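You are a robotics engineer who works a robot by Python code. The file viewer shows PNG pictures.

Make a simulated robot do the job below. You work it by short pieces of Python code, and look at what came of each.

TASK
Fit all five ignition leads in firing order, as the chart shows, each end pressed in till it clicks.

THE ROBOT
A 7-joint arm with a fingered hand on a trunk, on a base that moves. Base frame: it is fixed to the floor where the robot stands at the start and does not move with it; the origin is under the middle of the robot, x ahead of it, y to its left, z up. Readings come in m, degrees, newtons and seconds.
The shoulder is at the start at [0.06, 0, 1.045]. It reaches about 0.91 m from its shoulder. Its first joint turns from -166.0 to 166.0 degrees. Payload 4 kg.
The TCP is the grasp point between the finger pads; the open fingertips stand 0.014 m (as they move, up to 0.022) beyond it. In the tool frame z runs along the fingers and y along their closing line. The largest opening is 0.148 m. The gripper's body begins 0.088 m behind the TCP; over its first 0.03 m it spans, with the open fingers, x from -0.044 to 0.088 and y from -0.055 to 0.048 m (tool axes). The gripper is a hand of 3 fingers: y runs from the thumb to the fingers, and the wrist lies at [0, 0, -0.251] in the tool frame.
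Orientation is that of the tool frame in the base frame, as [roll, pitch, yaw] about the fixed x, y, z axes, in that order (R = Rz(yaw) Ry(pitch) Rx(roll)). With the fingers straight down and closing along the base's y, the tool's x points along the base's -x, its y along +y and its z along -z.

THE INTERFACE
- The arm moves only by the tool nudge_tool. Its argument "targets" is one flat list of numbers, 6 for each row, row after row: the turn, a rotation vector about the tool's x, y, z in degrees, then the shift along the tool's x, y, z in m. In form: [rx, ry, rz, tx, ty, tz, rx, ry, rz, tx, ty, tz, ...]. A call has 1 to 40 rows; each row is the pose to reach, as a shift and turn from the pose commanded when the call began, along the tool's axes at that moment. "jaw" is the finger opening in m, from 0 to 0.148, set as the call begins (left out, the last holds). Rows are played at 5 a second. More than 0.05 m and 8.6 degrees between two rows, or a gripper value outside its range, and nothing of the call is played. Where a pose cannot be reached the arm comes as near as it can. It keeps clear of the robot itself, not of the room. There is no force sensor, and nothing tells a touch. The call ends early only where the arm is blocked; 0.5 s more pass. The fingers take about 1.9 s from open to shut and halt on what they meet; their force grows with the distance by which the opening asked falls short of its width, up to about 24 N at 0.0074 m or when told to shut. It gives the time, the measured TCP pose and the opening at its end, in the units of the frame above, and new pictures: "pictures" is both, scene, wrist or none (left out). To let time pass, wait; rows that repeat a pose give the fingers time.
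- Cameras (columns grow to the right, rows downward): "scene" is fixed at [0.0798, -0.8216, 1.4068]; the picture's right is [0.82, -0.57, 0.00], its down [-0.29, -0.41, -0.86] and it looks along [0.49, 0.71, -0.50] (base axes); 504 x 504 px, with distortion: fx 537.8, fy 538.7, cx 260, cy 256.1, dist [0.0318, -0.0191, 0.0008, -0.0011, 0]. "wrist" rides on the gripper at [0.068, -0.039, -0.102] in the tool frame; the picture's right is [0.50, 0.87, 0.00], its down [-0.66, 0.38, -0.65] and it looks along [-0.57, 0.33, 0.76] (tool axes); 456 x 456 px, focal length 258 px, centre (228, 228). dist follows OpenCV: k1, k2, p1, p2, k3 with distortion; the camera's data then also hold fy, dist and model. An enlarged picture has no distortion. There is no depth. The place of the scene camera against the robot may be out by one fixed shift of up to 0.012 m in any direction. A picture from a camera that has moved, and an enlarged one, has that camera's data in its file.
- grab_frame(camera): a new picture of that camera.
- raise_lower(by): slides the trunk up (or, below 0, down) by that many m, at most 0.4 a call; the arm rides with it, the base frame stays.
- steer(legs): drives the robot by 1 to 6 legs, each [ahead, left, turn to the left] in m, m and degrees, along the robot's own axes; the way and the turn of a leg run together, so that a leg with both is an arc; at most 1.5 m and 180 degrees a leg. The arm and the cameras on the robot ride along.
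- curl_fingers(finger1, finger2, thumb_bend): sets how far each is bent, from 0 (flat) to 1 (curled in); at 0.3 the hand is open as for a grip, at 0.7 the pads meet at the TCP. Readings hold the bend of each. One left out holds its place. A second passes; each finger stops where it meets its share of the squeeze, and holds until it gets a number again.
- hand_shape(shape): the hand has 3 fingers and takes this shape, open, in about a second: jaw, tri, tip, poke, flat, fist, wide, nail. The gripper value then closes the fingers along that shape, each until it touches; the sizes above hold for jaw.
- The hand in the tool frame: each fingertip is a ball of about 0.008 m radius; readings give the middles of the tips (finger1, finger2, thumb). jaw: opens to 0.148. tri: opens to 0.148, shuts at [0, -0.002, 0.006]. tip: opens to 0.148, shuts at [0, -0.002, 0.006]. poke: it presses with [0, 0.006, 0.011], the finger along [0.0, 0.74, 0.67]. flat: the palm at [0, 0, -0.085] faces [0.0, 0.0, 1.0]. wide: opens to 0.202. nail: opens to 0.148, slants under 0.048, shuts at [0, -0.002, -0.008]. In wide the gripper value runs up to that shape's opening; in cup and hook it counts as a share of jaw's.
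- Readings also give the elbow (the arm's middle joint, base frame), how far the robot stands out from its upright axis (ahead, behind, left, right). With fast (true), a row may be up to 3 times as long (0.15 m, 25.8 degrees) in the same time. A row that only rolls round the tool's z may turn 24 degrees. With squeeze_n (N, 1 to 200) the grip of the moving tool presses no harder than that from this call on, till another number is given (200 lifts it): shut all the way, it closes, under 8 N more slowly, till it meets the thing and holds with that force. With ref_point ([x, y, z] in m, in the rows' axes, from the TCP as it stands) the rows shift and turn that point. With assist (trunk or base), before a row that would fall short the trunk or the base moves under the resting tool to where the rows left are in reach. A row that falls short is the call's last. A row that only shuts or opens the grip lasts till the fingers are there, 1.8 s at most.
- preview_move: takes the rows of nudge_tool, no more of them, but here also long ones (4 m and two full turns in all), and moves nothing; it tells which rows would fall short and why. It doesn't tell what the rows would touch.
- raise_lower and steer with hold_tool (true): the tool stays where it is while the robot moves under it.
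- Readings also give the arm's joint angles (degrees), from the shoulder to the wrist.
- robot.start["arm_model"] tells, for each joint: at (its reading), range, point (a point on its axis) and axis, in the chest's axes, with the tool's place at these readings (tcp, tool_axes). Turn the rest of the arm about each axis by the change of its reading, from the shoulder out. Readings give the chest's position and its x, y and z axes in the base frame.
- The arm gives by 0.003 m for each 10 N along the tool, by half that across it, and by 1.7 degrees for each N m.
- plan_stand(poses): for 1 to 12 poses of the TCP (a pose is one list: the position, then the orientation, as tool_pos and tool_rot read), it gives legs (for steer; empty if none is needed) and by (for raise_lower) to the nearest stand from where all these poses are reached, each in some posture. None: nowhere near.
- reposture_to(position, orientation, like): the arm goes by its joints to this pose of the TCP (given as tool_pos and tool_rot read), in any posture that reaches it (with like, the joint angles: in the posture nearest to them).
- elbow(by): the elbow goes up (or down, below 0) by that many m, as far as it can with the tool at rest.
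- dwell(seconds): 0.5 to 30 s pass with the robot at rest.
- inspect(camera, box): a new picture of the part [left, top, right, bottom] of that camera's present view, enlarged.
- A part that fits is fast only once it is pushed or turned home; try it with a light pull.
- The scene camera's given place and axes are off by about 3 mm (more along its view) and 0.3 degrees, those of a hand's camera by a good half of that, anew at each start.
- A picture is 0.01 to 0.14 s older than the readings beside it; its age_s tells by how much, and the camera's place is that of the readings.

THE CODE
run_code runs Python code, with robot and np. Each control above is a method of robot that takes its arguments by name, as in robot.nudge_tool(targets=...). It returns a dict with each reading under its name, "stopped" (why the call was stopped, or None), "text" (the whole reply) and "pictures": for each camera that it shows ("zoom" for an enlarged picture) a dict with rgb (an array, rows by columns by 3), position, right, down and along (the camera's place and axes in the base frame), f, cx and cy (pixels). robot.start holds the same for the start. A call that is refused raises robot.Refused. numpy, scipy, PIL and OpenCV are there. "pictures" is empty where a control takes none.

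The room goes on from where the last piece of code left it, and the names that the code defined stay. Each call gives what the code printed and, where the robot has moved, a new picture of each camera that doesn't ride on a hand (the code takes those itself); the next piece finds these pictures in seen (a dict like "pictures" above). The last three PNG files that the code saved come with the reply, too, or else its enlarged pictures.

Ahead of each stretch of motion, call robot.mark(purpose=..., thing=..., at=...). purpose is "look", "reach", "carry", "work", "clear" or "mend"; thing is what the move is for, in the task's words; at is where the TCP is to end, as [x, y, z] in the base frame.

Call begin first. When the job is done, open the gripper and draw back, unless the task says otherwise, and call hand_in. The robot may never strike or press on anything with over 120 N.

Request:
begin()

```text
The code runs in /workdir/runs/start0.
t: 0.0
tool_pos: [0.2308, -0.2441, 1.1363]
tool_rot: [-179.9, 0.0, 179.9]
opening: 0.1479
shape: jaw
bend: [0.3, 0.3, 0.3]
fingertips: [[0.071, 0.0416, 0.0055], [-0.0713, 0.0408, 0.0057], [0.0001, -0.0823, 0.0059]]
joint angles: [8.7, -14.7, -37.1, 106.9, -8.8, 84.9, -134.2]
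elbow: [0.001, -0.0124, 1.3781]
trunk travel left (down, up): [-0.48, 0.11]
robot x, y, heading: [0.0009, 0.0009, 0.0]
stands out: [0.312, 0.285, 0.324, 0.335]
chest position: [-0.0001, 0.0004, 1.0448]
chest axes: [[1.0, 0.0, 0.0], [0.0, 1.0, 0.0], [0.0, 0.0, 1.0]]
at 0 s; pictures: scene
```

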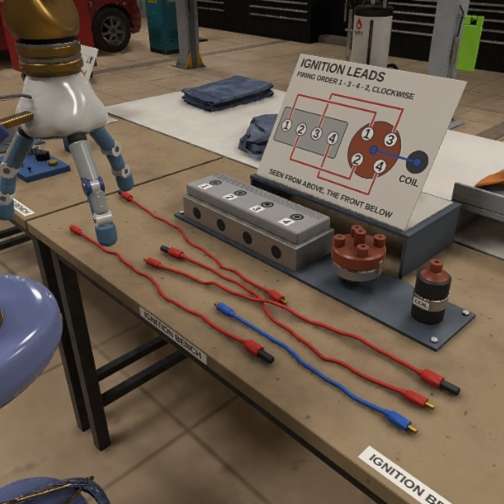

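```python
import os, pickle
from PIL import Image
print(robot.start.keys())
print(robot.start['arm_model'])
print({k:(v if k!='rgb' else v.shape) for k,v in robot.start['pictures']['scene'].items()})
Z={}
def zoom(cam,box,name,save=True):
    r=robot.inspect(camera=cam,box=box)
    p=r['pictures']['zoom']
    Z[name]=p
    if save: Image.fromarray(p['rgb']).save(name+'.png')
    return p
p=zoom('scene',[250,45,470,265],'chart')
print({k:(v if k!='rgb' else v.shape) for k,v in p.items()})
zoom('scene',[170,150,350,330],'engine')
zoom('scene',[315,205,485,375],'dist')
```

```text
dict_keys(['stopped', 'text', 't', 'tool_pos', 'tool_rot', 'opening', 'shape', 'bend', 'fingertips', 'joint angles', 'elbow', 'trunk travel left (down, up)', 'robot x, y, heading', 'stands out', 'chest position', 'chest axes', 'pictures', 'arm_model'])
{'at': [8.73, -14.69, -37.13, 106.94, -8.85, 84.93, -134.16], 'range': [[-164.0, 164.0], [-84.0, 118.0], [-147.0, 147.0], [2.0, 147.0], [-164.0, 164.0], [-115.0, 115.0], [-172.0, 172.0]], 'point': [[0.06, 0.0, -0.1617], [0.06, 0.0, 0.0002], [0.0347, 0.0039, 0.0979], [0.0001, -0.0131, 0.3332], [0.0725, -0.0912, 0.3599], [0.2296, -0.2438, 0.3405], [0.2296, -0.2438, 0.2705]], 'axis': [[0.0, 0.0, -1.0], [0.1519, 0.9884, 0.0], [-0.2507, 0.0385, 0.9673], [0.6982, 0.6993, 0.1531], [0.7145, -0.694, -0.0885], [0.6968, 0.7173, -0.0001], [-0.0001, 0.0, -1.0]], 'slides': [False, False, False, False, False, False, False], 'tcp': [0.2296, -0.2438, 0.0898], 'tool_axes': [[-1.0, 0.0, 0.0001], [0.0, 1.0, 0.0], [-0.0001, 0.0, -1.0]]}
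{'position': array([ 0.0798, -0.8216,  1.4068]), 'right': array([ 0.8221, -0.5693,  0.    ]), 'down': array([-0.2871, -0.4147, -0.8635]), 'along': array([ 0.4916,  0.7099, -0.5044]), 'f': 537.8, 'cx': 260.0, 'cy': 256.1, 'fy': 538.7, 'dist': array([ 0.0318, -0.0191,  0.0008, -0.0011,  0.    ]), 'model': 'radial', 'age_s': 0.083, 'rgb': (504, 504, 3)}
{'position': array([ 0.0798, -0.8216,  1.4068]), 'right': array([ 0.8221, -0.5693,  0.    ]), 'down': array([-0.2871, -0.4147, -0.8635]), 'along': array([ 0.4916,  0.7099, -0.5044]), 'f': 1235.7, 'cx': 22.9, 'cy': 482.9, 'age_s': 0.083, 'rgb': (504, 504, 3)}
at 0 s; pictures: chart.png, engine.png, dist.png
```

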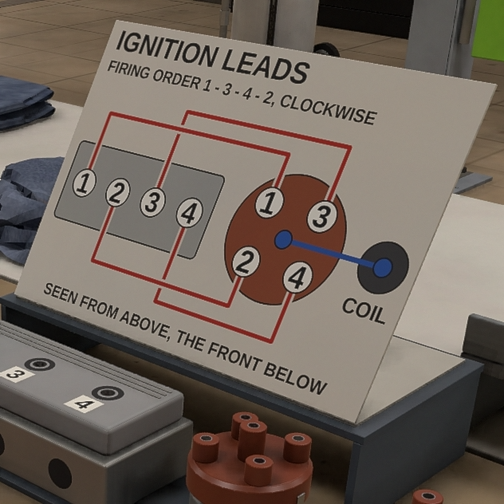

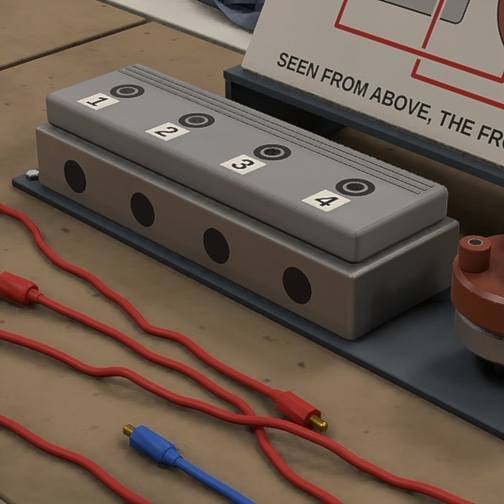

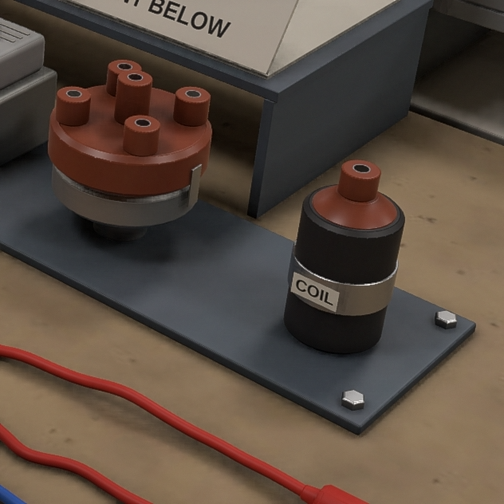

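```python
zoom('scene',[55,175,215,335],'leadsL')
zoom('scene',[190,260,330,400],'leadsM')
zoom('scene',[360,335,480,455],'leadsR')
```

```text
at 0 s; pictures: leadsL.png, leadsM.png, leadsR.png
```

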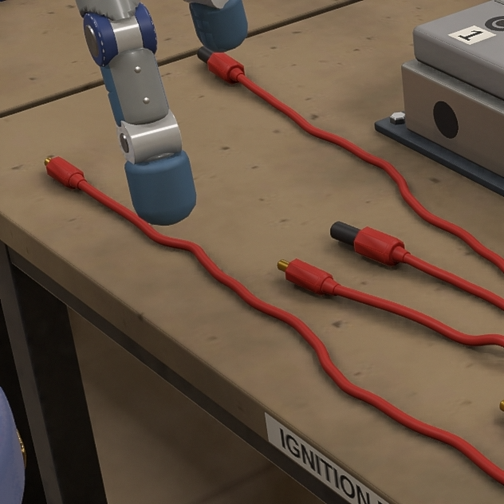

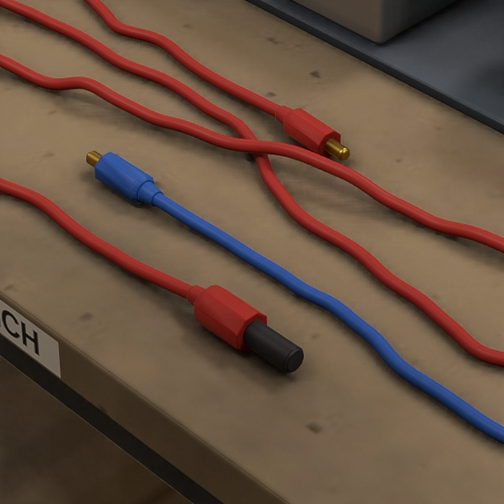

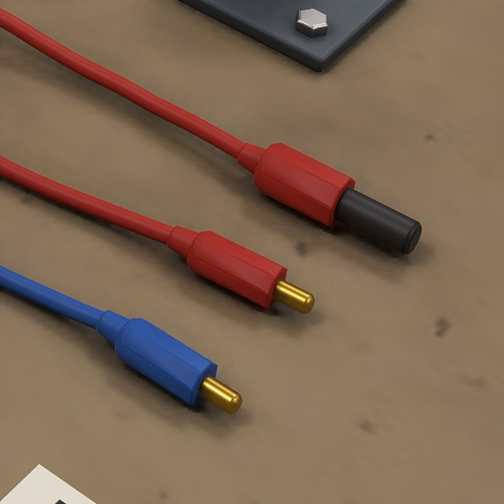

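```python
r=robot.grab_frame(camera='wrist')
p=r['pictures']['wrist']; Z['w0']=p
print({k:(v if k!='rgb' else v.shape) for k,v in p.items()})
Image.fromarray(p['rgb']).resize((912,912),Image.LANCZOS).save('w0.png')
r=robot.grab_frame(camera='scene')
p=r['pictures']['scene']; Z['s0']=p
Image.fromarray(p['rgb']).resize((1008,1008),Image.LANCZOS).save('s0.png')
```

```text
{'position': array([ 0.1625, -0.2836,  1.2383]), 'right': array([-0.5003,  0.8658, -0.0009]), 'down': array([0.6546, 0.3789, 0.6542]), 'along': array([ 0.5668,  0.3267, -0.7563]), 'f': 257.7, 'cx': 228.0, 'cy': 228.0, 'age_s': 0.086, 'rgb': (456, 456, 3)}
at 0 s; pictures: w0.png, s0.png
```

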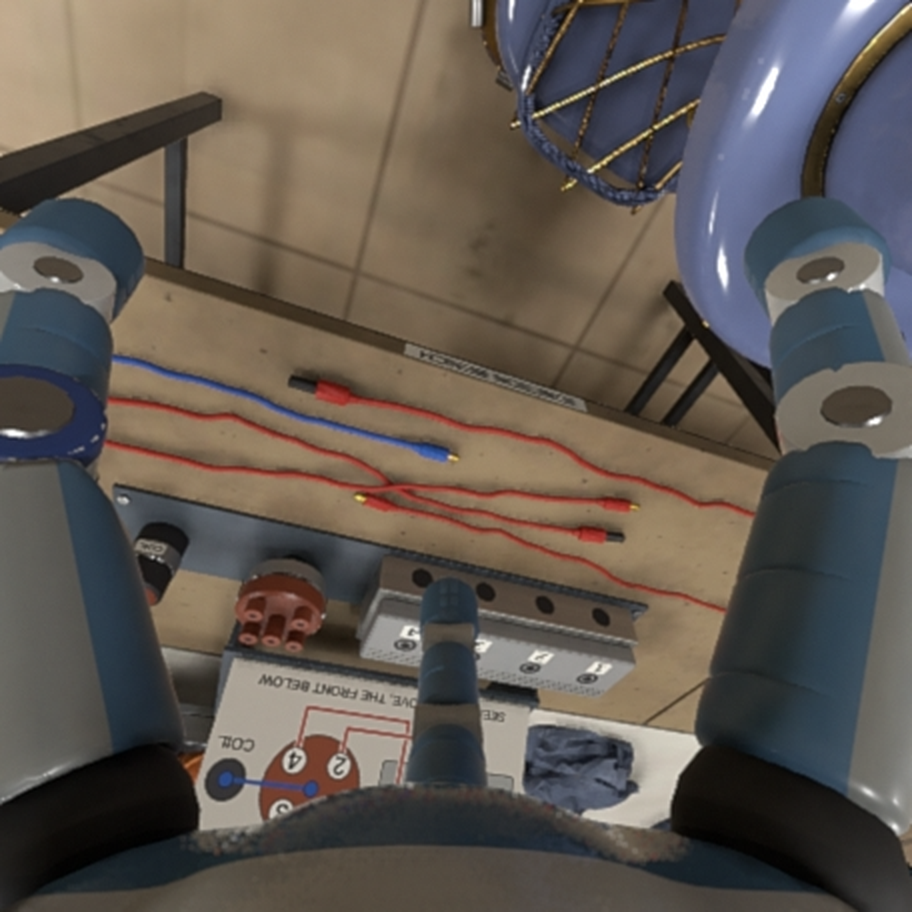

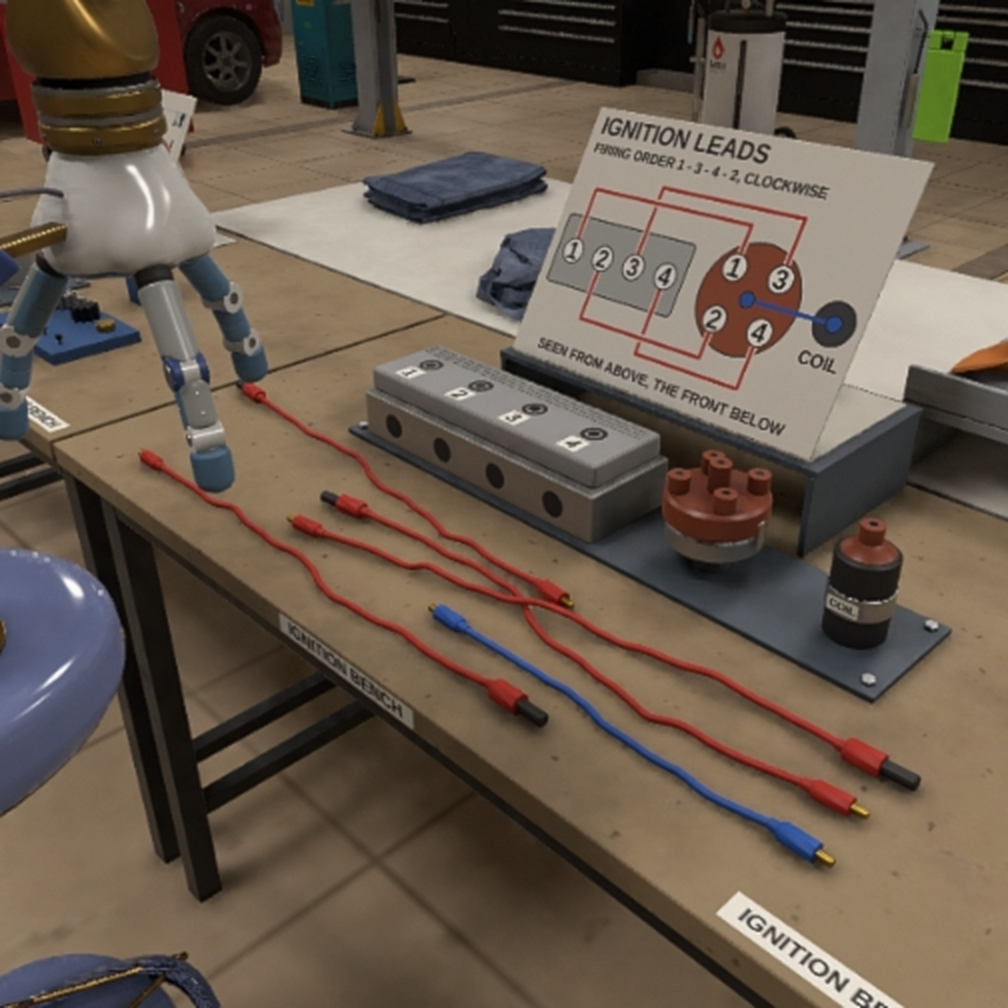

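```python
zoom('wrist',[50,230,180,360],'w_dist')
zoom('wrist',[175,240,325,390],'w_eng')
zoom('wrist',[135,165,245,275],'w_ends')
```

```text
at 0 s; pictures: w_dist.png, w_eng.png, w_ends.png
```

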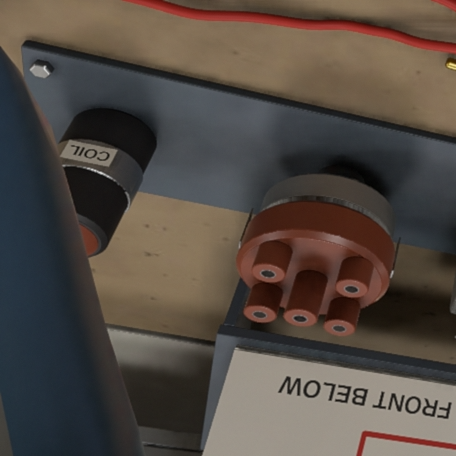

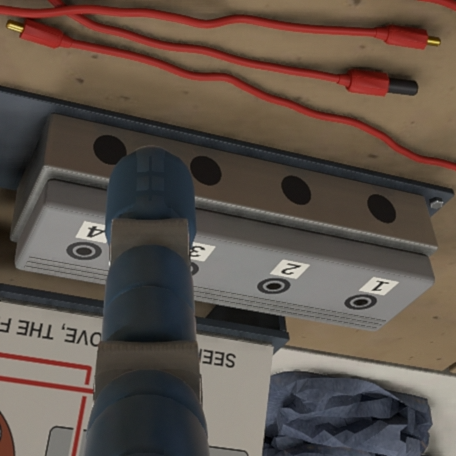

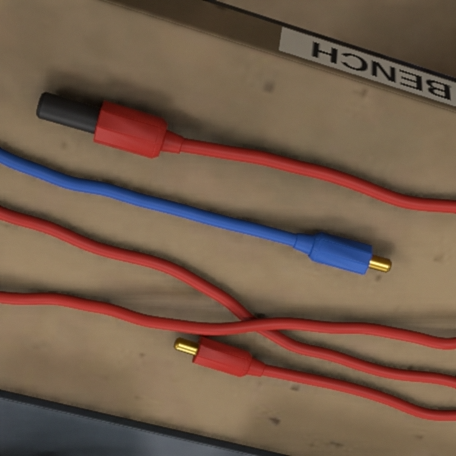

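```python
import cv2
from scipy.spatial.transform import Rotation as Rot
np.set_printoptions(precision=4,suppress=True,linewidth=150)
def ray(p,u,v):
    if isinstance(p,str): p=Z[p]
    fy=p.get('fy',p['f'])
    if 'dist' in p and p['dist'] is not None:
        K=np.array([[p['f'],0,p['cx']],[0,fy,p['cy']],[0,0,1]])
        x,y=cv2.undistortPoints(np.array([[[u,v]]],float),K,np.array(p['dist']))[0,0]
    else:
        x=(u-p['cx'])/p['f'];y=(v-p['cy'])/fy
    d=x*np.array(p['right'])+y*np.array(p['down'])+np.array(p['along'])
    return np.array(p['position']),d/np.linalg.norm(d)
def tri(*obs):
    A=np.zeros((3,3));b=np.zeros(3);rs=[]
    for o in obs:
        c,d=ray(*o);M=np.eye(3)-np.outer(d,d);A+=M;b+=M@c;rs.append((c,M))
    X=np.linalg.solve(A,b)
    return X,np.array([np.linalg.norm(M@(X-c)) for c,M in rs])
def onz(p,u,v,z):
    c,d=ray(p,u,v);return c+d*(z-c[2])/d[2]
def proj(p,X):
    if isinstance(p,str): p=Z[p]
    d=np.array(X)-p['position'];z=d@p['along']
    x=d@p['right']/z;y=d@p['down']/z
    if 'dist' in p:
        k1,k2,p1,p2,k3=p['dist'];r2=x*x+y*y;s=1+k1*r2+k2*r2*r2
        x,y=x*s+2*p1*x*y+p2*(r2+2*x*x),y*s+p1*(r2+2*y*y)+2*p2*x*y
    return np.array([p['cx']+p['f']*x,p['cy']+p.get('fy',p['f'])*y])
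pts={
'e1':[('engine',125,91),('w_eng',361,302)],
'e2':[('engine',197,120.5),('w_eng',273.5,286)],
'e4':[('engine',355.5,187),('w_eng',84.5,250.5)],
'd2':[('dist',73.5,93.5),('w_dist',351.5,288.5)],
'd4':[('dist',143,123),('w_dist',268,273)],
'd3':[('dist',193.5,93.5),('w_dist',260,314.5)],
'd1':[('dist',124.5,66.5),('w_dist',340,328)],
'dc':[('dist',134.5,77),('w_dist',300.5,318.5)],
'bolt':[('dist',352.5,398),('w_dist',41,70)],
'bolt2':[('engine',33,174),('w_eng',437,205)],
'blue_tip':[('leadsM',89,156),('w_ends',391,266)],
'A_blacktip':[('leadsM',294,360),('w_ends',39,105)],
'D_goldtip':[('leadsM',348,155),('w_ends',175,345)],
'Bgold':[('leadsL',279,264),('w_eng',440,42)],
'Cblack':[('leadsL',333,229),('w_eng',417,88)],
}
P={}
for k,o in pts.items():
    X,e=tri(*o);P[k]=X;print(k,X,e)
```

```text
e1 [0.6629 0.2088 0.9141] [0.0037 0.0037]
e2 [0.6834 0.1295 0.9107] [0.0037 0.0037]
e4 [ 0.7151 -0.0376  0.9091] [0.0039 0.0039]
d2 [ 0.7112 -0.1719  0.9233] [0.0038 0.0038]
d4 [ 0.7217 -0.2237  0.9225] [0.0037 0.0037]
d3 [ 0.7751 -0.2143  0.9224] [0.0038 0.0038]
d1 [ 0.7652 -0.1618  0.9224] [0.0038 0.0038]
dc [ 0.7429 -0.1928  0.9348] [0.0037 0.0037]
bolt [ 0.7255 -0.4018  0.8252] [0.003 0.003]
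bolt2 [0.6    0.2676 0.8322] [0.0028 0.0028]
blue_tip [ 0.4753 -0.1009  0.8263] [0.0021 0.0021]
A_blacktip [ 0.4709 -0.2881  0.8264] [0.0017 0.0017]
D_goldtip [ 0.5879 -0.1735  0.8233] [0.0024 0.0024]
Bgold [0.4299 0.1105 0.8347] [0.0017 0.0017]
Cblack [0.4794 0.1327 0.8344] [0.0023 0.0023]
at 0 s; pictures: none, as the robot has not moved
```

```python
zoom('scene',[0,60,200,260],'hand')
zoom('scene',[66,172,150,256],'tips')
zoom('wrist',[182,270,266,354],'w_tip')
st=robot.start
def R_of(rot): return Rot.from_euler('xyz',rot,degrees=True).as_matrix()
R0=R_of(st['tool_rot']);t0=np.array(st['tool_pos'])
for f in st['fingertips']:
    X=t0+R0@np.array(f);print(X,proj('hand',X),proj('tips',X),proj('w0',X)*2,proj('w_tip',X))
```

```text
[ 0.1599 -0.2024  1.1307] [ 22.2804 402.887 ] [-338.6946  287.5347] [803.4399 255.8392] [1192.7222 -771.2768]
[ 0.3022 -0.2034  1.1305] [318.9808 332.3257] [366.7311 119.7703] [454.9707 597.4927] [246.9064 156.0398]
[ 0.2306 -0.3264  1.1305] [273.1646 469.769 ] [257.7998 446.5514] [110.9745 251.145 ] [-686.7691 -784.018 ]
at 0 s; pictures: hand.png, tips.png, w_tip.png
```

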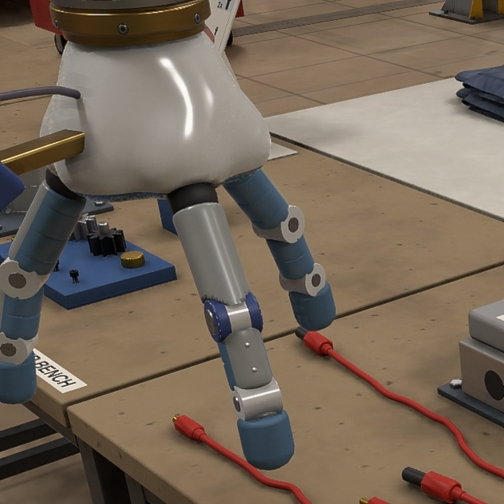

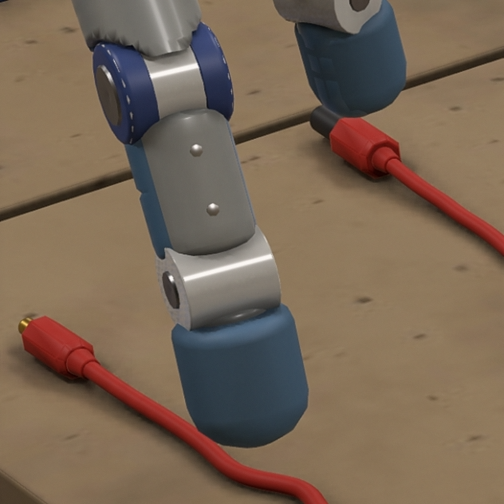

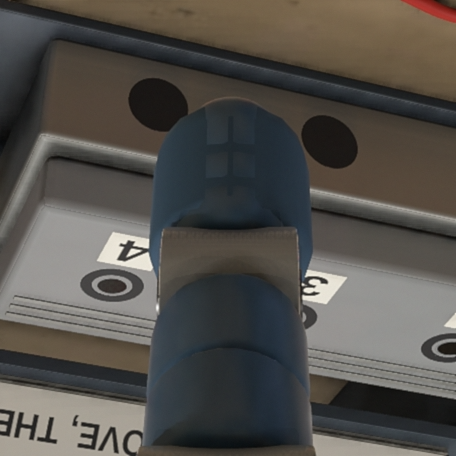

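```python
zoom('scene',[320,215,404,299],'s_d')
zoom('wrist',[102,270,178,346],'w_d')
zoom('scene',[200,150,310,260],'s_e')
```

```text
at 0 s; pictures: s_d.png, w_d.png, s_e.png
```

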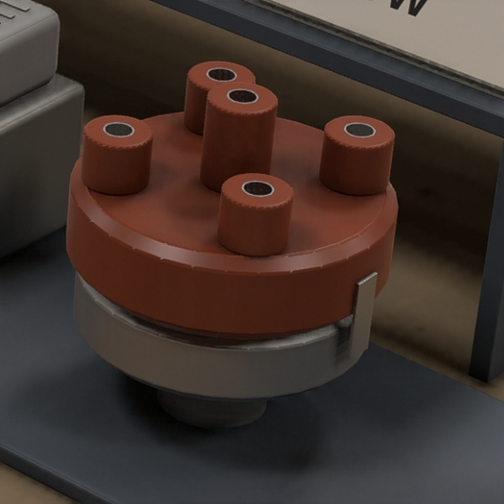

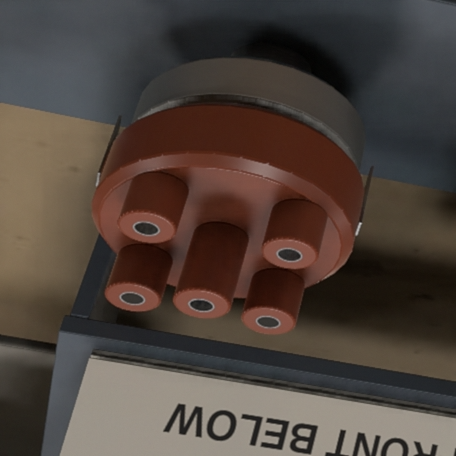

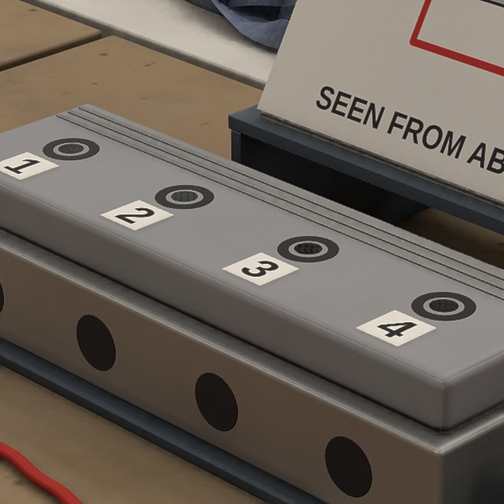

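```python
from scipy.optimize import least_squares
def is_scene(p): return np.linalg.norm(np.array(p['position'])-np.array([0.0798,-0.8216,1.4068]))<1e-3
CAL=np.zeros(12)
def corr(p,cal=None):
    if isinstance(p,str): p=Z[p]
    if cal is None: cal=CAL
    q=dict(p);Rc=np.c_[p['right'],p['down'],p['along']]
    U,_,Vt=np.linalg.svd(Rc);Rc=U@Vt
    c=cal[:6] if is_scene(p) else cal[6:]
    q['position']=np.array(p['position'])+(c[:3] if is_scene(p) else Rc@c[:3])
    Rn=Rc@Rot.from_rotvec(c[3:]).as_matrix()
    q['right'],q['down'],q['along']=Rn.T
    return q
OBS={
'e1':[('s_e',70.5,149),('w_eng',361,302)],
'e2':[('s_e',184.5,197),('w_eng',273.5,286)],
'e3':[('s_e',307.5,248.5)],
'e4':[('s_e',443.5,305.5),('w_tip',112,286)],
'd2':[('s_d',118,129.3),('w_d',288.7,255.3)],
'd4':[('s_d',257,188.3),('w_d',145.5,228.5)],
'd3':[('s_d',359.7,129.7),('w_d',132,298.3)],
'd1':[('s_d',220.7,75),('w_d',268,322)],
'dc':[('s_d',242.5,96),('w_d',200.5,305.5)],
'bolt':[('dist',352.5,398),('w_dist',41,70)],
'bolt2':[('engine',33,174),('w_eng',437,205)],
'blue_tip':[('leadsM',89,156),('w_ends',391,266)],
'D_goldtip':[('leadsM',348,155),('w_ends',175,345)],
'A_blacktip':[('leadsM',294,360),('w_ends',39,105)],
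'Bgold':[('leadsL',279,264),('w_eng',440,42)],
'Cblack':[('leadsL',333,229),('w_eng',417,88)],
'p1':[('engine',75,176),('w_eng',382,208)],
'p2':[('engine',142.5,209.5),('w_eng',296,190)],
'p3':[('s_e',216.5,402),('w_tip',329.5,142)],
'p4':[('s_e',348.5,467),('w_tip',157.5,104.5)],
}
LEVEL=[(['e1','e2','e3','e4'],.0002),(['d1','d2','d3','d4'],.0002),(['bolt','bolt2'],.001),(['blue_tip','D_goldtip','Bgold'],.001),(['A_blacktip','Cblack'],.001),(['p1','p2','p3','p4'],.0004)]
SIG={'bolt':2,'bolt2':2,'blue_tip':3,'D_goldtip':3,'A_blacktip':3,'Bgold':3,'Cblack':3}
KNOWN=[]
ft=[t0+R0@np.array(f) for f in st['fingertips']]
KNOWN=[(ft[2],'tips',248,398,10),(ft[1],'tips',362,78,10),(ft[0],'hand',17,383,6)]
def bundle(verbose=True):
    global CAL
    names=list(OBS)
    x0=np.r_[CAL,np.concatenate([P.get(n,tri(*OBS[n])[0] if len(OBS[n])>1 else onz(*OBS[n][0],0.91)) for n in names])]
    def res(x):
        cal=x[:12];X=dict(zip(names,x[12:].reshape(-1,3)));r=[]
        cams={}
        for n in names:
            for (c,u,v) in OBS[n]:
                if c not in cams: cams[c]=corr(c,cal)
                q=cams[c];dist=np.linalg.norm(X[n]-q['position'])
                s=np.hypot(0.7*SIG.get(n,1),(0 if is_scene(Z[c]) else q['f']*np.hypot(0.0003/dist,0.001)))
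                r+=list((proj(q,X[n])-[u,v])/s)
        for X_,c,u,v,s in KNOWN: r+=list((proj(corr(c,cal),X_)-[u,v])/s)
        for g,s in LEVEL:
            z=np.array([X[n][2] for n in g]);r+=list((z-z.mean())/s)
        r+=list(cal[:3]/.008)+list(cal[3:6]/np.radians(.3))+list(cal[6:9]/.002)+list(cal[9:]/np.radians(.2))
        return np.array(r)
    s=least_squares(res,x0,x_scale=0.001)
    CAL=s.x[:12]
    cov=np.linalg.inv(s.jac.T@s.jac);sd=np.sqrt(np.diag(cov))
    for i,n in enumerate(names):
        P[n]=s.x[12+3*i:15+3*i]
        if verbose: print(n,P[n],sd[12+3*i:15+3*i],[np.round(proj(corr(c),P[n])-[u,v],1).tolist() for c,u,v in OBS[n]])
    print('cal',CAL[:3],np.degrees(CAL[3:6]),CAL[6:9],np.degrees(CAL[9:]),'cost',s.cost)
bundle()
```

```text
e1 [0.6726 0.2202 0.9026] [0.0068 0.0084 0.0046] [[-0.0, 0.0], [-0.1, 0.2]]
e2 [0.6878 0.1344 0.9026] [0.0069 0.0072 0.0046] [[-0.0, -0.0], [-0.1, 0.1]]
e3 [0.703  0.0498 0.9026] [0.0069 0.0062 0.0046] [[-0.0, 0.0]]
e4 [ 0.7183 -0.0358  0.9026] [0.007  0.0051 0.0045] [[0.0, 0.1], [0.2, 0.2]]
d2 [ 0.7142 -0.1712  0.9169] [0.0067 0.0036 0.0042] [[0.0, -0.0], [0.2, -0.2]]
d4 [ 0.7234 -0.2238  0.9169] [0.0068 0.0031 0.0042] [[0.0, 0.1], [0.4, 0.1]]
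d3 [ 0.7765 -0.2146  0.9169] [0.0075 0.0033 0.0042] [[-0.0, 0.1], [-0.3, 0.7]]
d1 [ 0.7668 -0.1622  0.9169] [0.0074 0.0037 0.0042] [[-0.0, -0.0], [-0.3, 0.0]]
dc [ 0.7454 -0.193   0.9288] [0.0071 0.0035 0.0041] [[-0.0, 0.0], [-0.0, 0.1]]
bolt [ 0.7269 -0.4029  0.8191] [0.0072 0.0028 0.0056] [[0.0, 0.1], [0.1, 0.1]]
bolt2 [0.608  0.2808 0.819 ] [0.0066 0.01   0.0057] [[-0.1, -0.6], [-0.3, -0.6]]
blue_tip [ 0.4801 -0.0963  0.8143] [0.0041 0.0044 0.0053] [[0.0, -0.2], [-0.0, -0.2]]
D_goldtip [ 0.5916 -0.172   0.8143] [0.0054 0.0038 0.0053] [[0.1, -0.5], [-0.0, -0.7]]
A_blacktip [ 0.4734 -0.2882  0.8175] [0.0039 0.0027 0.0051] [[0.4, -0.5], [0.3, -0.8]]
Bgold [0.4391 0.1293 0.8144] [0.0041 0.0074 0.0053] [[0.6, 0.1], [0.7, -0.4]]
Cblack [0.488  0.148  0.8174] [0.0047 0.0077 0.0053] [[0.1, -0.2], [0.0, -0.3]]
p1 [0.6129 0.2102 0.8428] [0.006  0.0082 0.0051] [[-0.1, 0.2], [-0.1, 0.6]]
p2 [0.6279 0.1244 0.8428] [0.0061 0.0071 0.0051] [[0.0, 0.0], [0.1, -0.0]]
p3 [0.6429 0.0389 0.8428] [0.0061 0.006  0.0051] [[-0.0, -0.1], [-0.2, -0.6]]
p4 [ 0.6577 -0.0469  0.8428] [0.0062 0.005  0.0051] [[0.1, -0.0], [0.3, -0.4]]
cal [ 0.0004 -0.0016 -0.0087] [-0.0031 -0.0295 -0.0143] [ 0.0007 -0.0008 -0.0005] [0.0151 0.0102 0.0171] cost 2.0042503656508406
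at 0 s; pictures: none, as the robot has not moved
```

```python
def ONZ(c,u,v,z): return onz(corr(c),u,v,z)
def TRI(*obs): return tri(*[(corr(c),u,v) for c,u,v in obs])
zoom('scene',[55,195,139,279],'s_Ag')
zoom('scene',[105,165,189,249],'s_Db')
zoom('scene',[130,220,214,304],'s_BC')
```

```text
at 0 s; pictures: s_Ag.png, s_Db.png, s_BC.png
```

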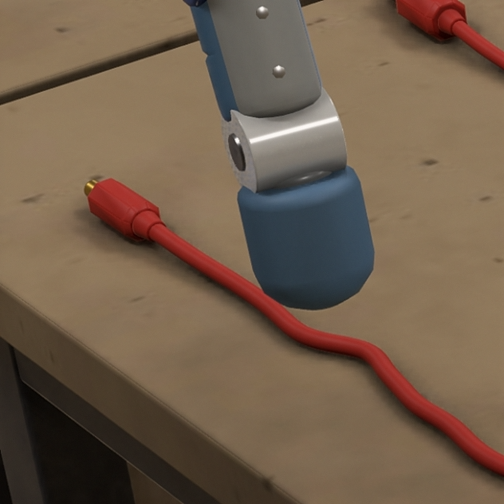

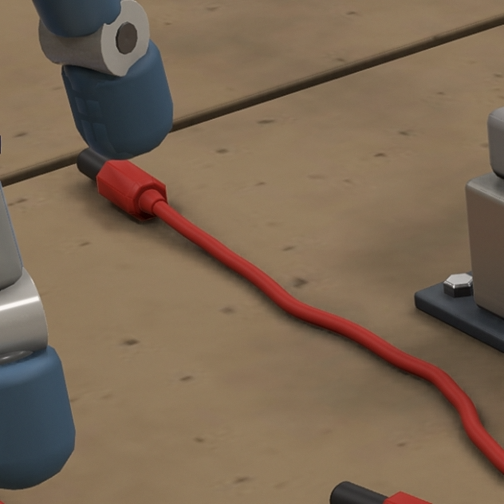

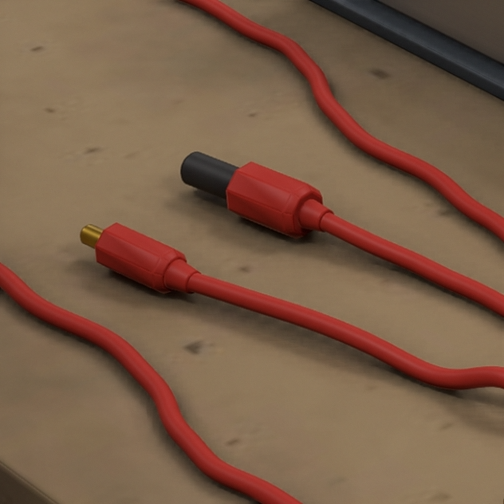

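```python
zoom('scene',[380,355,464,439],'s_R')
zoom('scene',[208,285,292,369],'s_M')
zoom('wrist',[135,160,211,236],'w_Ab')
```

```text
at 0 s; pictures: s_R.png, s_M.png, w_Ab.png
```

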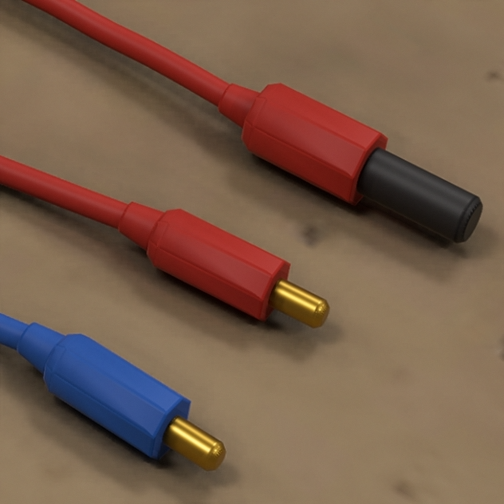

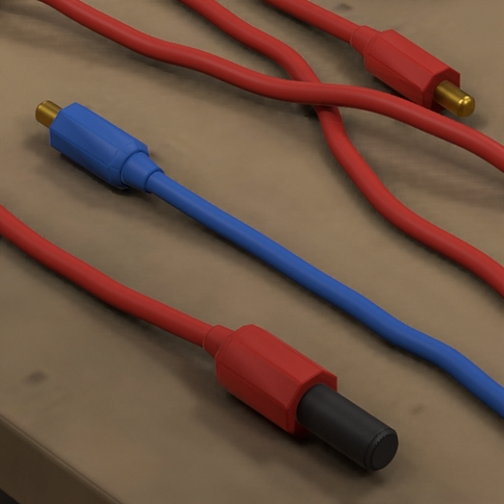

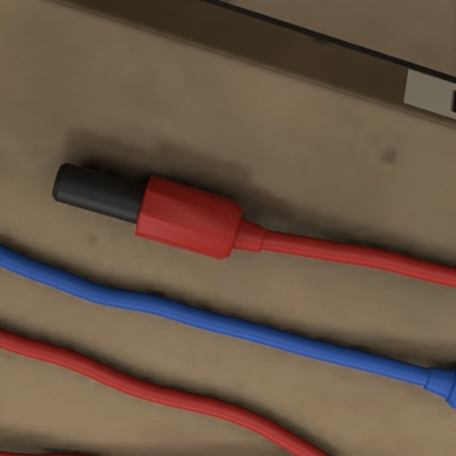

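```python
zb,zg=0.8175,0.8143
def line(c,pp,z):
    X=[ONZ(c,u,v,z) for u,v in pp]
    print(c,[x for x in X],[round(np.linalg.norm(X[i+1]-X[i]),4) for i in range(len(X)-1)],'dir',np.degrees(np.arctan2(*(X[0]-X[-1])[1::-1])))
line('w_Ab',[(55,182),(143,205),(236,229),(265,241)],zb)
line('s_R',[(470,219),(371,170),(255,113),(225,97)],zb)
line('s_R',[(324,315),(275,291),(160,235),(126,218)],zg)
line('s_R',[(220,458),(173,431),(58,360),(25,339)],zg)
line('w_ends',[(391,266),(369,261),(314,246),(296,241)],zg)
line('w_ends',[(175,345),(197,350),(250,365),(264,369)],zg)
def wid(c,a,b,X):
    q=corr(c);return np.hypot(a[0]-b[0],a[1]-b[1])/q['f']*((X-q['position'])@q['along'])
print(wid('w_Ab',(151,176),(136,235),P['A_blacktip']),wid('w_Ab',(100,170),(91,211),P['A_blacktip']))
X=ONZ('s_R',220,260,zg);print(wid('s_R',(290,264),(262,321),X),wid('s_R',(305,289),(292,316),X),wid('s_R',(60,182),(47,209),X))
X=ONZ('s_R',320,140,zb);print(wid('s_R',(387,138),(354,204),X),wid('s_R',(430,172),(407,217),X))
X=P['d4'];print('tower',wid('s_d',(220,195),(294,195),X),wid('s_d',(244,188),(270,188),X))
X=P['e4'];print('eng',wid('s_e',(411,305),(476,305),X),wid('s_e',(429,305),(458,305),X))
# top view
def topview(c,z,x0=0.3,x1=0.95,y0=-0.55,y1=0.6,s=900):
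    q=corr(c);H=int((x1-x0)*s);W=int((y1-y0)*s)
    xs=x1-np.arange(H)/s;ys=y1-np.arange(W)/s
    XX,YY=np.meshgrid(xs,ys,indexing='ij');D=np.stack([XX,YY,np.full_like(XX,z)],-1)-q['position']
    zz=D@q['along'];x=D@q['right']/zz;y=D@q['down']/zz
    if 'dist' in q:
        k1,k2,p1,p2,k3=q['dist'];r2=x*x+y*y;ss=1+k1*r2+k2*r2*r2
        x,y=x*ss+2*p1*x*y+p2*(r2+2*x*x),y*ss+p1*(r2+2*y*y)+2*p2*x*y
    im=cv2.remap(q['rgb'],(q['cx']+q['f']*x).astype('f4'),(q['cy']+q.get('fy',q['f'])*y).astype('f4'),cv2.INTER_CUBIC)
    for gx in np.arange(np.ceil(x0*10)/10,x1,.1):
        r=int((x1-gx)*s);cv2.line(im,(0,r),(W,r),(255,255,255),1);cv2.putText(im,'%.1f'%gx,(2,r-2),0,.4,(255,255,0))
    for gy in np.arange(np.ceil(y0*10)/10,y1,.1):
        r=int((y1-gy)*s);cv2.line(im,(r,0),(r,H),(255,255,255),1);cv2.putText(im,'%.1f'%gy,(r+2,12),0,.4,(255,255,0))
    return im
Image.fromarray(topview('s0',0.812)).save('top.png')
```

```text
w_Ab [array([ 0.4742, -0.2886,  0.8175]), array([ 0.4684, -0.2612,  0.8175]), array([ 0.4621, -0.2316,  0.8175]), array([ 0.4618, -0.2215,  0.8175])] [np.float64(0.028), np.float64(0.0302), np.float64(0.0101)] dir -79.48812734613946
s_R [array([ 0.6617, -0.5028,  0.8175]), array([ 0.6554, -0.4775,  0.8175]), array([ 0.6475, -0.4467,  0.8175]), array([ 0.6458, -0.4382,  0.8175])] [np.float64(0.0261), np.float64(0.0318), np.float64(0.0087)] dir -76.1893081542298
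s_R [array([ 0.6092, -0.5017,  0.8143]), array([ 0.6056, -0.4897,  0.8143]), array([ 0.597 , -0.4608,  0.8143]), array([ 0.5944, -0.4519,  0.8143])] [np.float64(0.0125), np.float64(0.0302), np.float64(0.0092)] dir -73.45546241381206
s_R [array([ 0.5545, -0.5173,  0.8143]), array([ 0.5517, -0.5057,  0.8143]), array([ 0.5458, -0.4752,  0.8143]), array([ 0.5442, -0.4661,  0.8143])] [np.float64(0.0119), np.float64(0.031), np.float64(0.0093)] dir -78.7069716830806
w_ends [array([ 0.4802, -0.0962,  0.8143]), array([ 0.483 , -0.1079,  0.8143]), array([ 0.4883, -0.1377,  0.8143]), array([ 0.49  , -0.1473,  0.8143])] [np.float64(0.0121), np.float64(0.0302), np.float64(0.0097)] dir 100.80978388383679
w_ends [array([ 0.5921, -0.1717,  0.8143]), array([ 0.5896, -0.1594,  0.8143]), array([ 0.5857, -0.1282,  0.8143]), array([ 0.5847, -0.1199,  0.8143])] [np.float64(0.0126), np.float64(0.0314), np.float64(0.0084)] dir -81.86562058251661
0.01943236491261459 0.013399108438485262
0.015635327780185043 0.007377870832599884 0.007377870832599884
0.01889336272296005 0.012939597484896335
tower 0.022529449272834914 0.007915752447212267
eng 0.02961148527835671 0.01321127804726684
at 0 s; pictures: top.png
```

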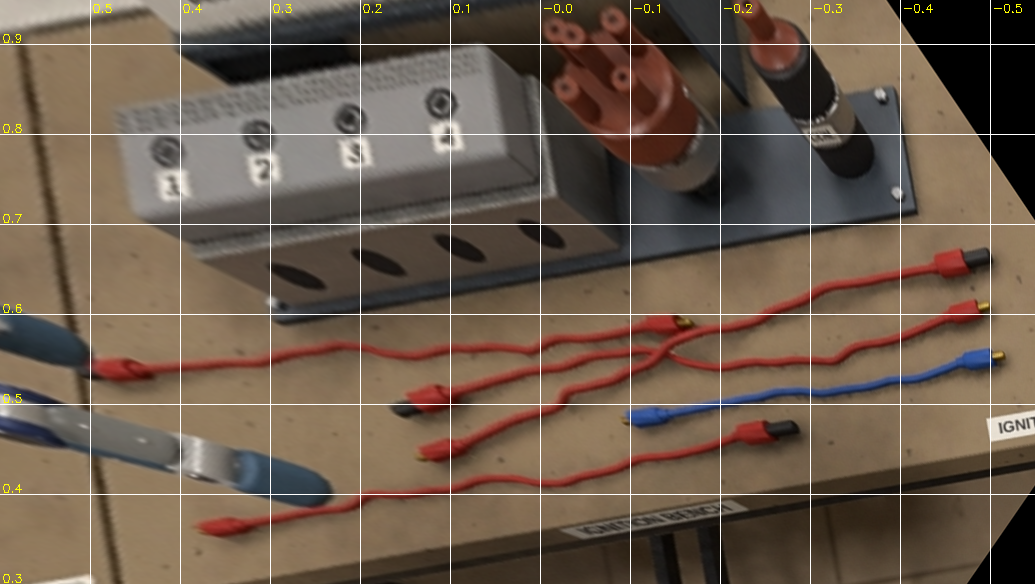

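```python
zoom('wrist',[330,90,456,216],'w_f1')
zoom('wrist',[0,90,126,216],'w_th')
zoom('scene',[55,105,165,215],'s_f')
def totool(X,R=R0,t=t0): return R.T@(X-t)
print(totool(TRI(('tips',170,291),('w0',29,135))[0]), TRI(('tips',170,291),('w0',29,135))[1])
print(totool(TRI(('tips',105,97),('w0',8,204))[0]), TRI(('tips',105,97),('w0',8,204))[1])
```

```text
[ 0.0089 -0.0801 -0.0171] [0.0006 0.0006]
[ 0.0105 -0.0681 -0.049 ] [0.0009 0.0009]
at 0 s; pictures: w_f1.png, w_th.png, s_f.png
```

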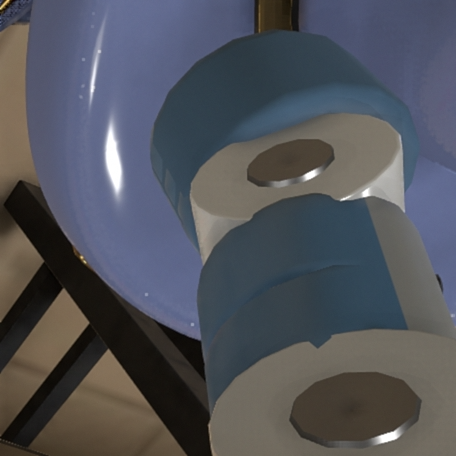

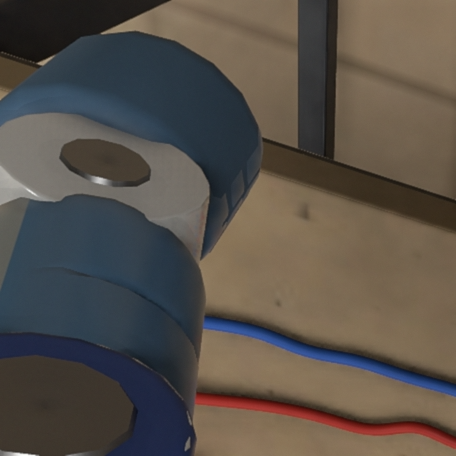

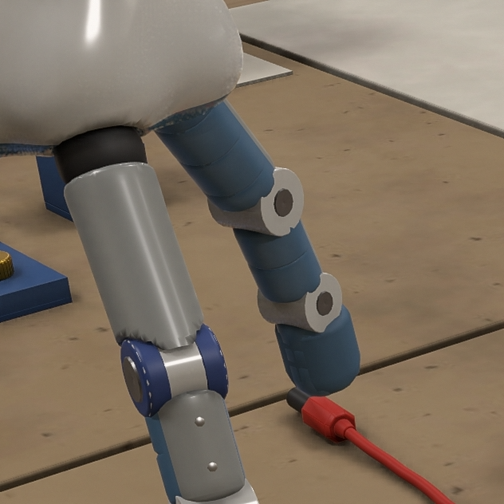

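```python
AM=st['arm_model'];AX=np.array(AM['axis']);AX/=np.linalg.norm(AX,axis=1)[:,None];PT=np.array(AM['point']);Q0=np.array(AM['at']);RNG=np.array(AM['range'])
CH=np.array(st['chest position'])
def fk(q,ch=None):
    ch=CH if ch is None else ch
    R=np.eye(3);t=np.zeros(3);pts=[];axs=[]
    for i in range(7):
        pts.append(R@PT[i]+t+ch);axs.append(R@AX[i])
        Ri=Rot.from_rotvec(AX[i]*np.radians(q[i]-Q0[i])).as_matrix()
        t=t+R@(PT[i]-Ri@PT[i]);R=R@Ri
    Rt=R@np.array(AM['tool_axes']).T
    return R@np.array(AM['tcp'])+t+ch,Rt,np.array(pts),np.array(axs)
def ik(p,R,q,ch=None,it=60,mid=0.0):
    q=np.array(q,float)
    for _ in range(it):
        pp,RR,pts,axs=fk(q,ch)
        e=np.r_[p-pp,0.3*Rot.from_matrix(R@RR.T).as_rotvec()]
        J=np.r_[np.cross(axs,pp-pts).T,0.3*axs.T]
        Jp=J.T@np.linalg.inv(J@J.T+1e-4*np.eye(6))
        g=-((q-RNG.mean(1))/(RNG[:,1]-RNG[:,0])*2)**5*mid
        dq=Jp@e+(np.eye(7)-Jp@J)@g
        dq*=min(1,0.3/np.abs(dq).max()) if np.abs(dq).max()>0 else 1
        q=np.clip(q+np.degrees(dq),RNG[:,0],RNG[:,1])
        if np.linalg.norm(e)<1e-5 and mid==0:break
    return q,np.linalg.norm(e)
# finger model
FM=dict(mcp=np.array([0.0372,-0.0945]),L=np.array([0.055,0.034,0.023]),a0=np.array([34,20.5,5.]),da=np.array([34,42.5,53.]))
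def fing2d(b):
    a=np.radians(FM['a0']-FM['da']*(b-0.3)/0.4)
    return FM['mcp']+np.r_[[[0,0]],np.cumsum(np.c_[np.sin(a),np.cos(a)]*FM['L'][:,None],0)]
for b in (.3,.4,.5,.55,.6,.65,.7,.75): print(b,fing2d(b)[1:].ravel())
AZ=np.radians([30,150,-90])
def fing3d(i,b):
    s=fing2d(b);return np.c_[s[:,0]*np.cos(AZ[i]),s[:,0]*np.sin(AZ[i]),s[:,1]]
CAMT=np.array([0.068,-0.039,-0.102])
def hexl(k,ap,rb=0.008):
    # lateral distance of a ball touching a hex (flat down) at height k over the axis
    Rc=ap/np.cos(np.pi/6)
    if abs(k)<=rb*0.5: return Rc+np.sqrt(rb*rb-k*k)
    return (ap+rb-0.5*abs(k))/np.cos(np.pi/6)
def design(ap,s,d,kO,kc,kp,opt=1,sO=0,pen=0.0005):
    # plug frame: X=f (to the pin, origin at face), Z=k up, Y=left.  opt1: pair on -Y (f x k), thumb opposite
    sg=-1 if opt==1 else 1
    iO,ip,ic=(2,0,1) if opt==1 else (0,2,1)
    T={iO:[-s+sO,-sg*(hexl(kO,ap)-pen),kO],ic:[-s-d/2,sg*(hexl(kc,ap)-pen),kc],ip:[-s+d/2,sg*(hexl(kp,ap)-pen),kp]}
    th=np.radians(58)
    R0_=np.c_[[np.sin(th),0,np.cos(th)],[0,-1,0],[np.cos(th),0,-np.sin(th)]]
    if opt==3: R0_=R0_@Rot.from_euler('z',60,degrees=True).as_matrix()
    def res(x):
        R=R0_@Rot.from_rotvec(x[:3]).as_matrix()
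        return np.concatenate([R@fing3d(i,x[6+i])[-1]+x[3:6]-T[i] for i in range(3)])
    b0=np.full(3,.69);b0[iO]=.6
    so=least_squares(res,np.r_[0,0,0,-s,0,0,b0]);x=so.x
    R=R0_@Rot.from_rotvec(x[:3]).as_matrix()
    return dict(R=R,t=x[3:6],b=x[6:],iO=iO,ip=ip,ic=ic,ap=ap,opt=opt)
def show(g):
    print('bends',g['b'],'z',g['R'][:,2],'theta %.1f'%np.degrees(np.arccos(g['R'][0,2])),'cam',(g['R']@CAMT+g['t'])*1000)
    for n in ('iO','ip','ic'):
        print(' ',n,np.round((fing3d(g[n],g['b'][g[n]])@g['R'].T+g['t'])[::-1]*1000,1).tolist())
for kp in (.005,.007,.009):
    show(design(.009,.019,.013,-.0005,-.0005,kp))
for kp in (.006,.008,.010):
    show(design(.007,.019,.013,.0015,.0015,kp))
```

```text
0.3 [ 0.068  -0.0489  0.0799 -0.0171  0.0819  0.0059]
0.4 [ 0.0609 -0.0449  0.0667 -0.0114  0.0634  0.0114]
0.5 [ 0.0533 -0.0419  0.0528 -0.0079  0.0444  0.0135]
0.55 [ 0.0493 -0.0409  0.0457 -0.007   0.0349  0.0132]
0.6 [ 0.0453 -0.0401  0.0386 -0.0068  0.0255  0.0121]
0.65 [ 0.0413 -0.0397  0.0315 -0.0071  0.0163  0.0102]
0.7 [ 0.0372 -0.0395  0.0245 -0.008   0.0074  0.0074]
0.75 [ 0.0331 -0.0397  0.0175 -0.0094 -0.0012  0.0039]
bends [0.7009 0.6899 0.573 ] z [ 0.3359  0.0731 -0.939 ] theta 70.4 cam [  5.6705  21.3278 130.8808]
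  iO [[-19.0, 17.9, -0.5], [-26.5, 28.3, 18.6], [-38.1, 30.8, 50.4], [-55.5, 16.6, 100.6]]
  ip [[-12.5, -16.2, 5.0], [-3.1, -25.1, 24.0], [-2.8, -33.3, 57.0], [-21.2, -37.3, 108.7]]
  ic [[-25.5, -17.9, -0.5], [-43.8, -28.1, 9.0], [-63.9, -37.0, 34.9], [-81.7, -40.6, 86.8]]
bends [0.7009 0.6835 0.577 ] z [ 0.4298  0.043  -0.9019] theta 64.5 cam [ -8.1428  27.9248 132.3739]
  iO [[-19.0, 17.9, -0.5], [-28.6, 29.1, 17.2], [-43.5, 32.9, 47.5], [-65.8, 20.6, 96.2]]
  ip [[-12.5, -15.1, 7.0], [-5.0, -23.0, 27.2], [-7.9, -29.8, 60.4], [-31.5, -32.2, 110.1]]
  ic [[-25.5, -17.9, -0.5], [-44.4, -28.0, 7.8], [-66.7, -36.1, 32.1], [-89.4, -37.7, 82.2]]
bends [0.6992 0.6771 0.5812] z [ 0.5192  0.0137 -0.8545] theta 58.7 cam [-22.0296  34.5526 132.0873]
  iO [[-19.0, 17.9, -0.5], [-30.5, 29.8, 15.5], [-48.5, 34.8, 43.9], [-75.5, 24.5, 90.6]]
  ip [[-12.5, -13.9, 9.0], [-7.0, -20.8, 30.3], [-13.4, -26.2, 63.2], [-42.0, -26.9, 110.2]]
  ic [[-25.5, -17.9, -0.5], [-45.0, -27.9, 6.6], [-69.3, -35.2, 29.1], [-96.6, -34.8, 76.9]]
bends [0.7043 0.6889 0.5997] z [ 0.248   0.0785 -0.9656] theta 75.6 cam [ 17.3443  23.8178 129.7191]
  iO [[-19.0, 15.4, 1.5], [-24.7, 27.0, 20.6], [-33.5, 31.0, 53.2], [-46.3, 18.6, 105.2]]
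  ip [[-12.5, -13.4, 6.0], [-1.2, -22.3, 23.9], [2.4, -30.5, 56.7], [-11.0, -35.0, 109.9]]
  ic [[-25.5, -15.4, 1.5], [-42.7, -25.8, 12.6], [-60.3, -35.0, 40.3], [-73.2, -38.8, 93.6]]
bends [0.7044 0.6829 0.6036] z [ 0.3558  0.0406 -0.9337] theta 69.2 cam [  2.1219  31.4017 132.3531]
  iO [[-19.0, 15.4, 1.5], [-27.1, 27.9, 19.1], [-39.6, 33.4, 50.2], [-58.2, 23.4, 101.0]]
  ip [[-12.5, -12.2, 8.0], [-3.1, -20.0, 27.5], [-3.2, -26.6, 60.9], [-22.5, -29.0, 112.3]]
  ic [[-25.5, -15.4, 1.5], [-43.6, -25.7, 11.4], [-63.8, -33.8, 37.5], [-82.3, -35.2, 89.3]]
bends [0.7025 0.677  0.6077] z [ 0.4614  0.0032 -0.8872] theta 62.5 cam [-13.6116  39.1059 132.748 ]
  iO [[-19.0, 15.4, 1.5], [-29.3, 28.7, 17.2], [-45.5, 35.7, 46.3], [-69.7, 28.1, 95.1]]
  ip [[-12.5, -11.0, 10.0], [-5.4, -17.6, 30.9], [-9.4, -22.5, 64.3], [-34.6, -22.8, 113.2]]
  ic [[-25.5, -15.4, 1.5], [-44.4, -25.5, 10.0], [-67.1, -32.5, 34.2], [-91.2, -31.6, 83.7]]
at 0 s; pictures: none, as the robot has not moved
```

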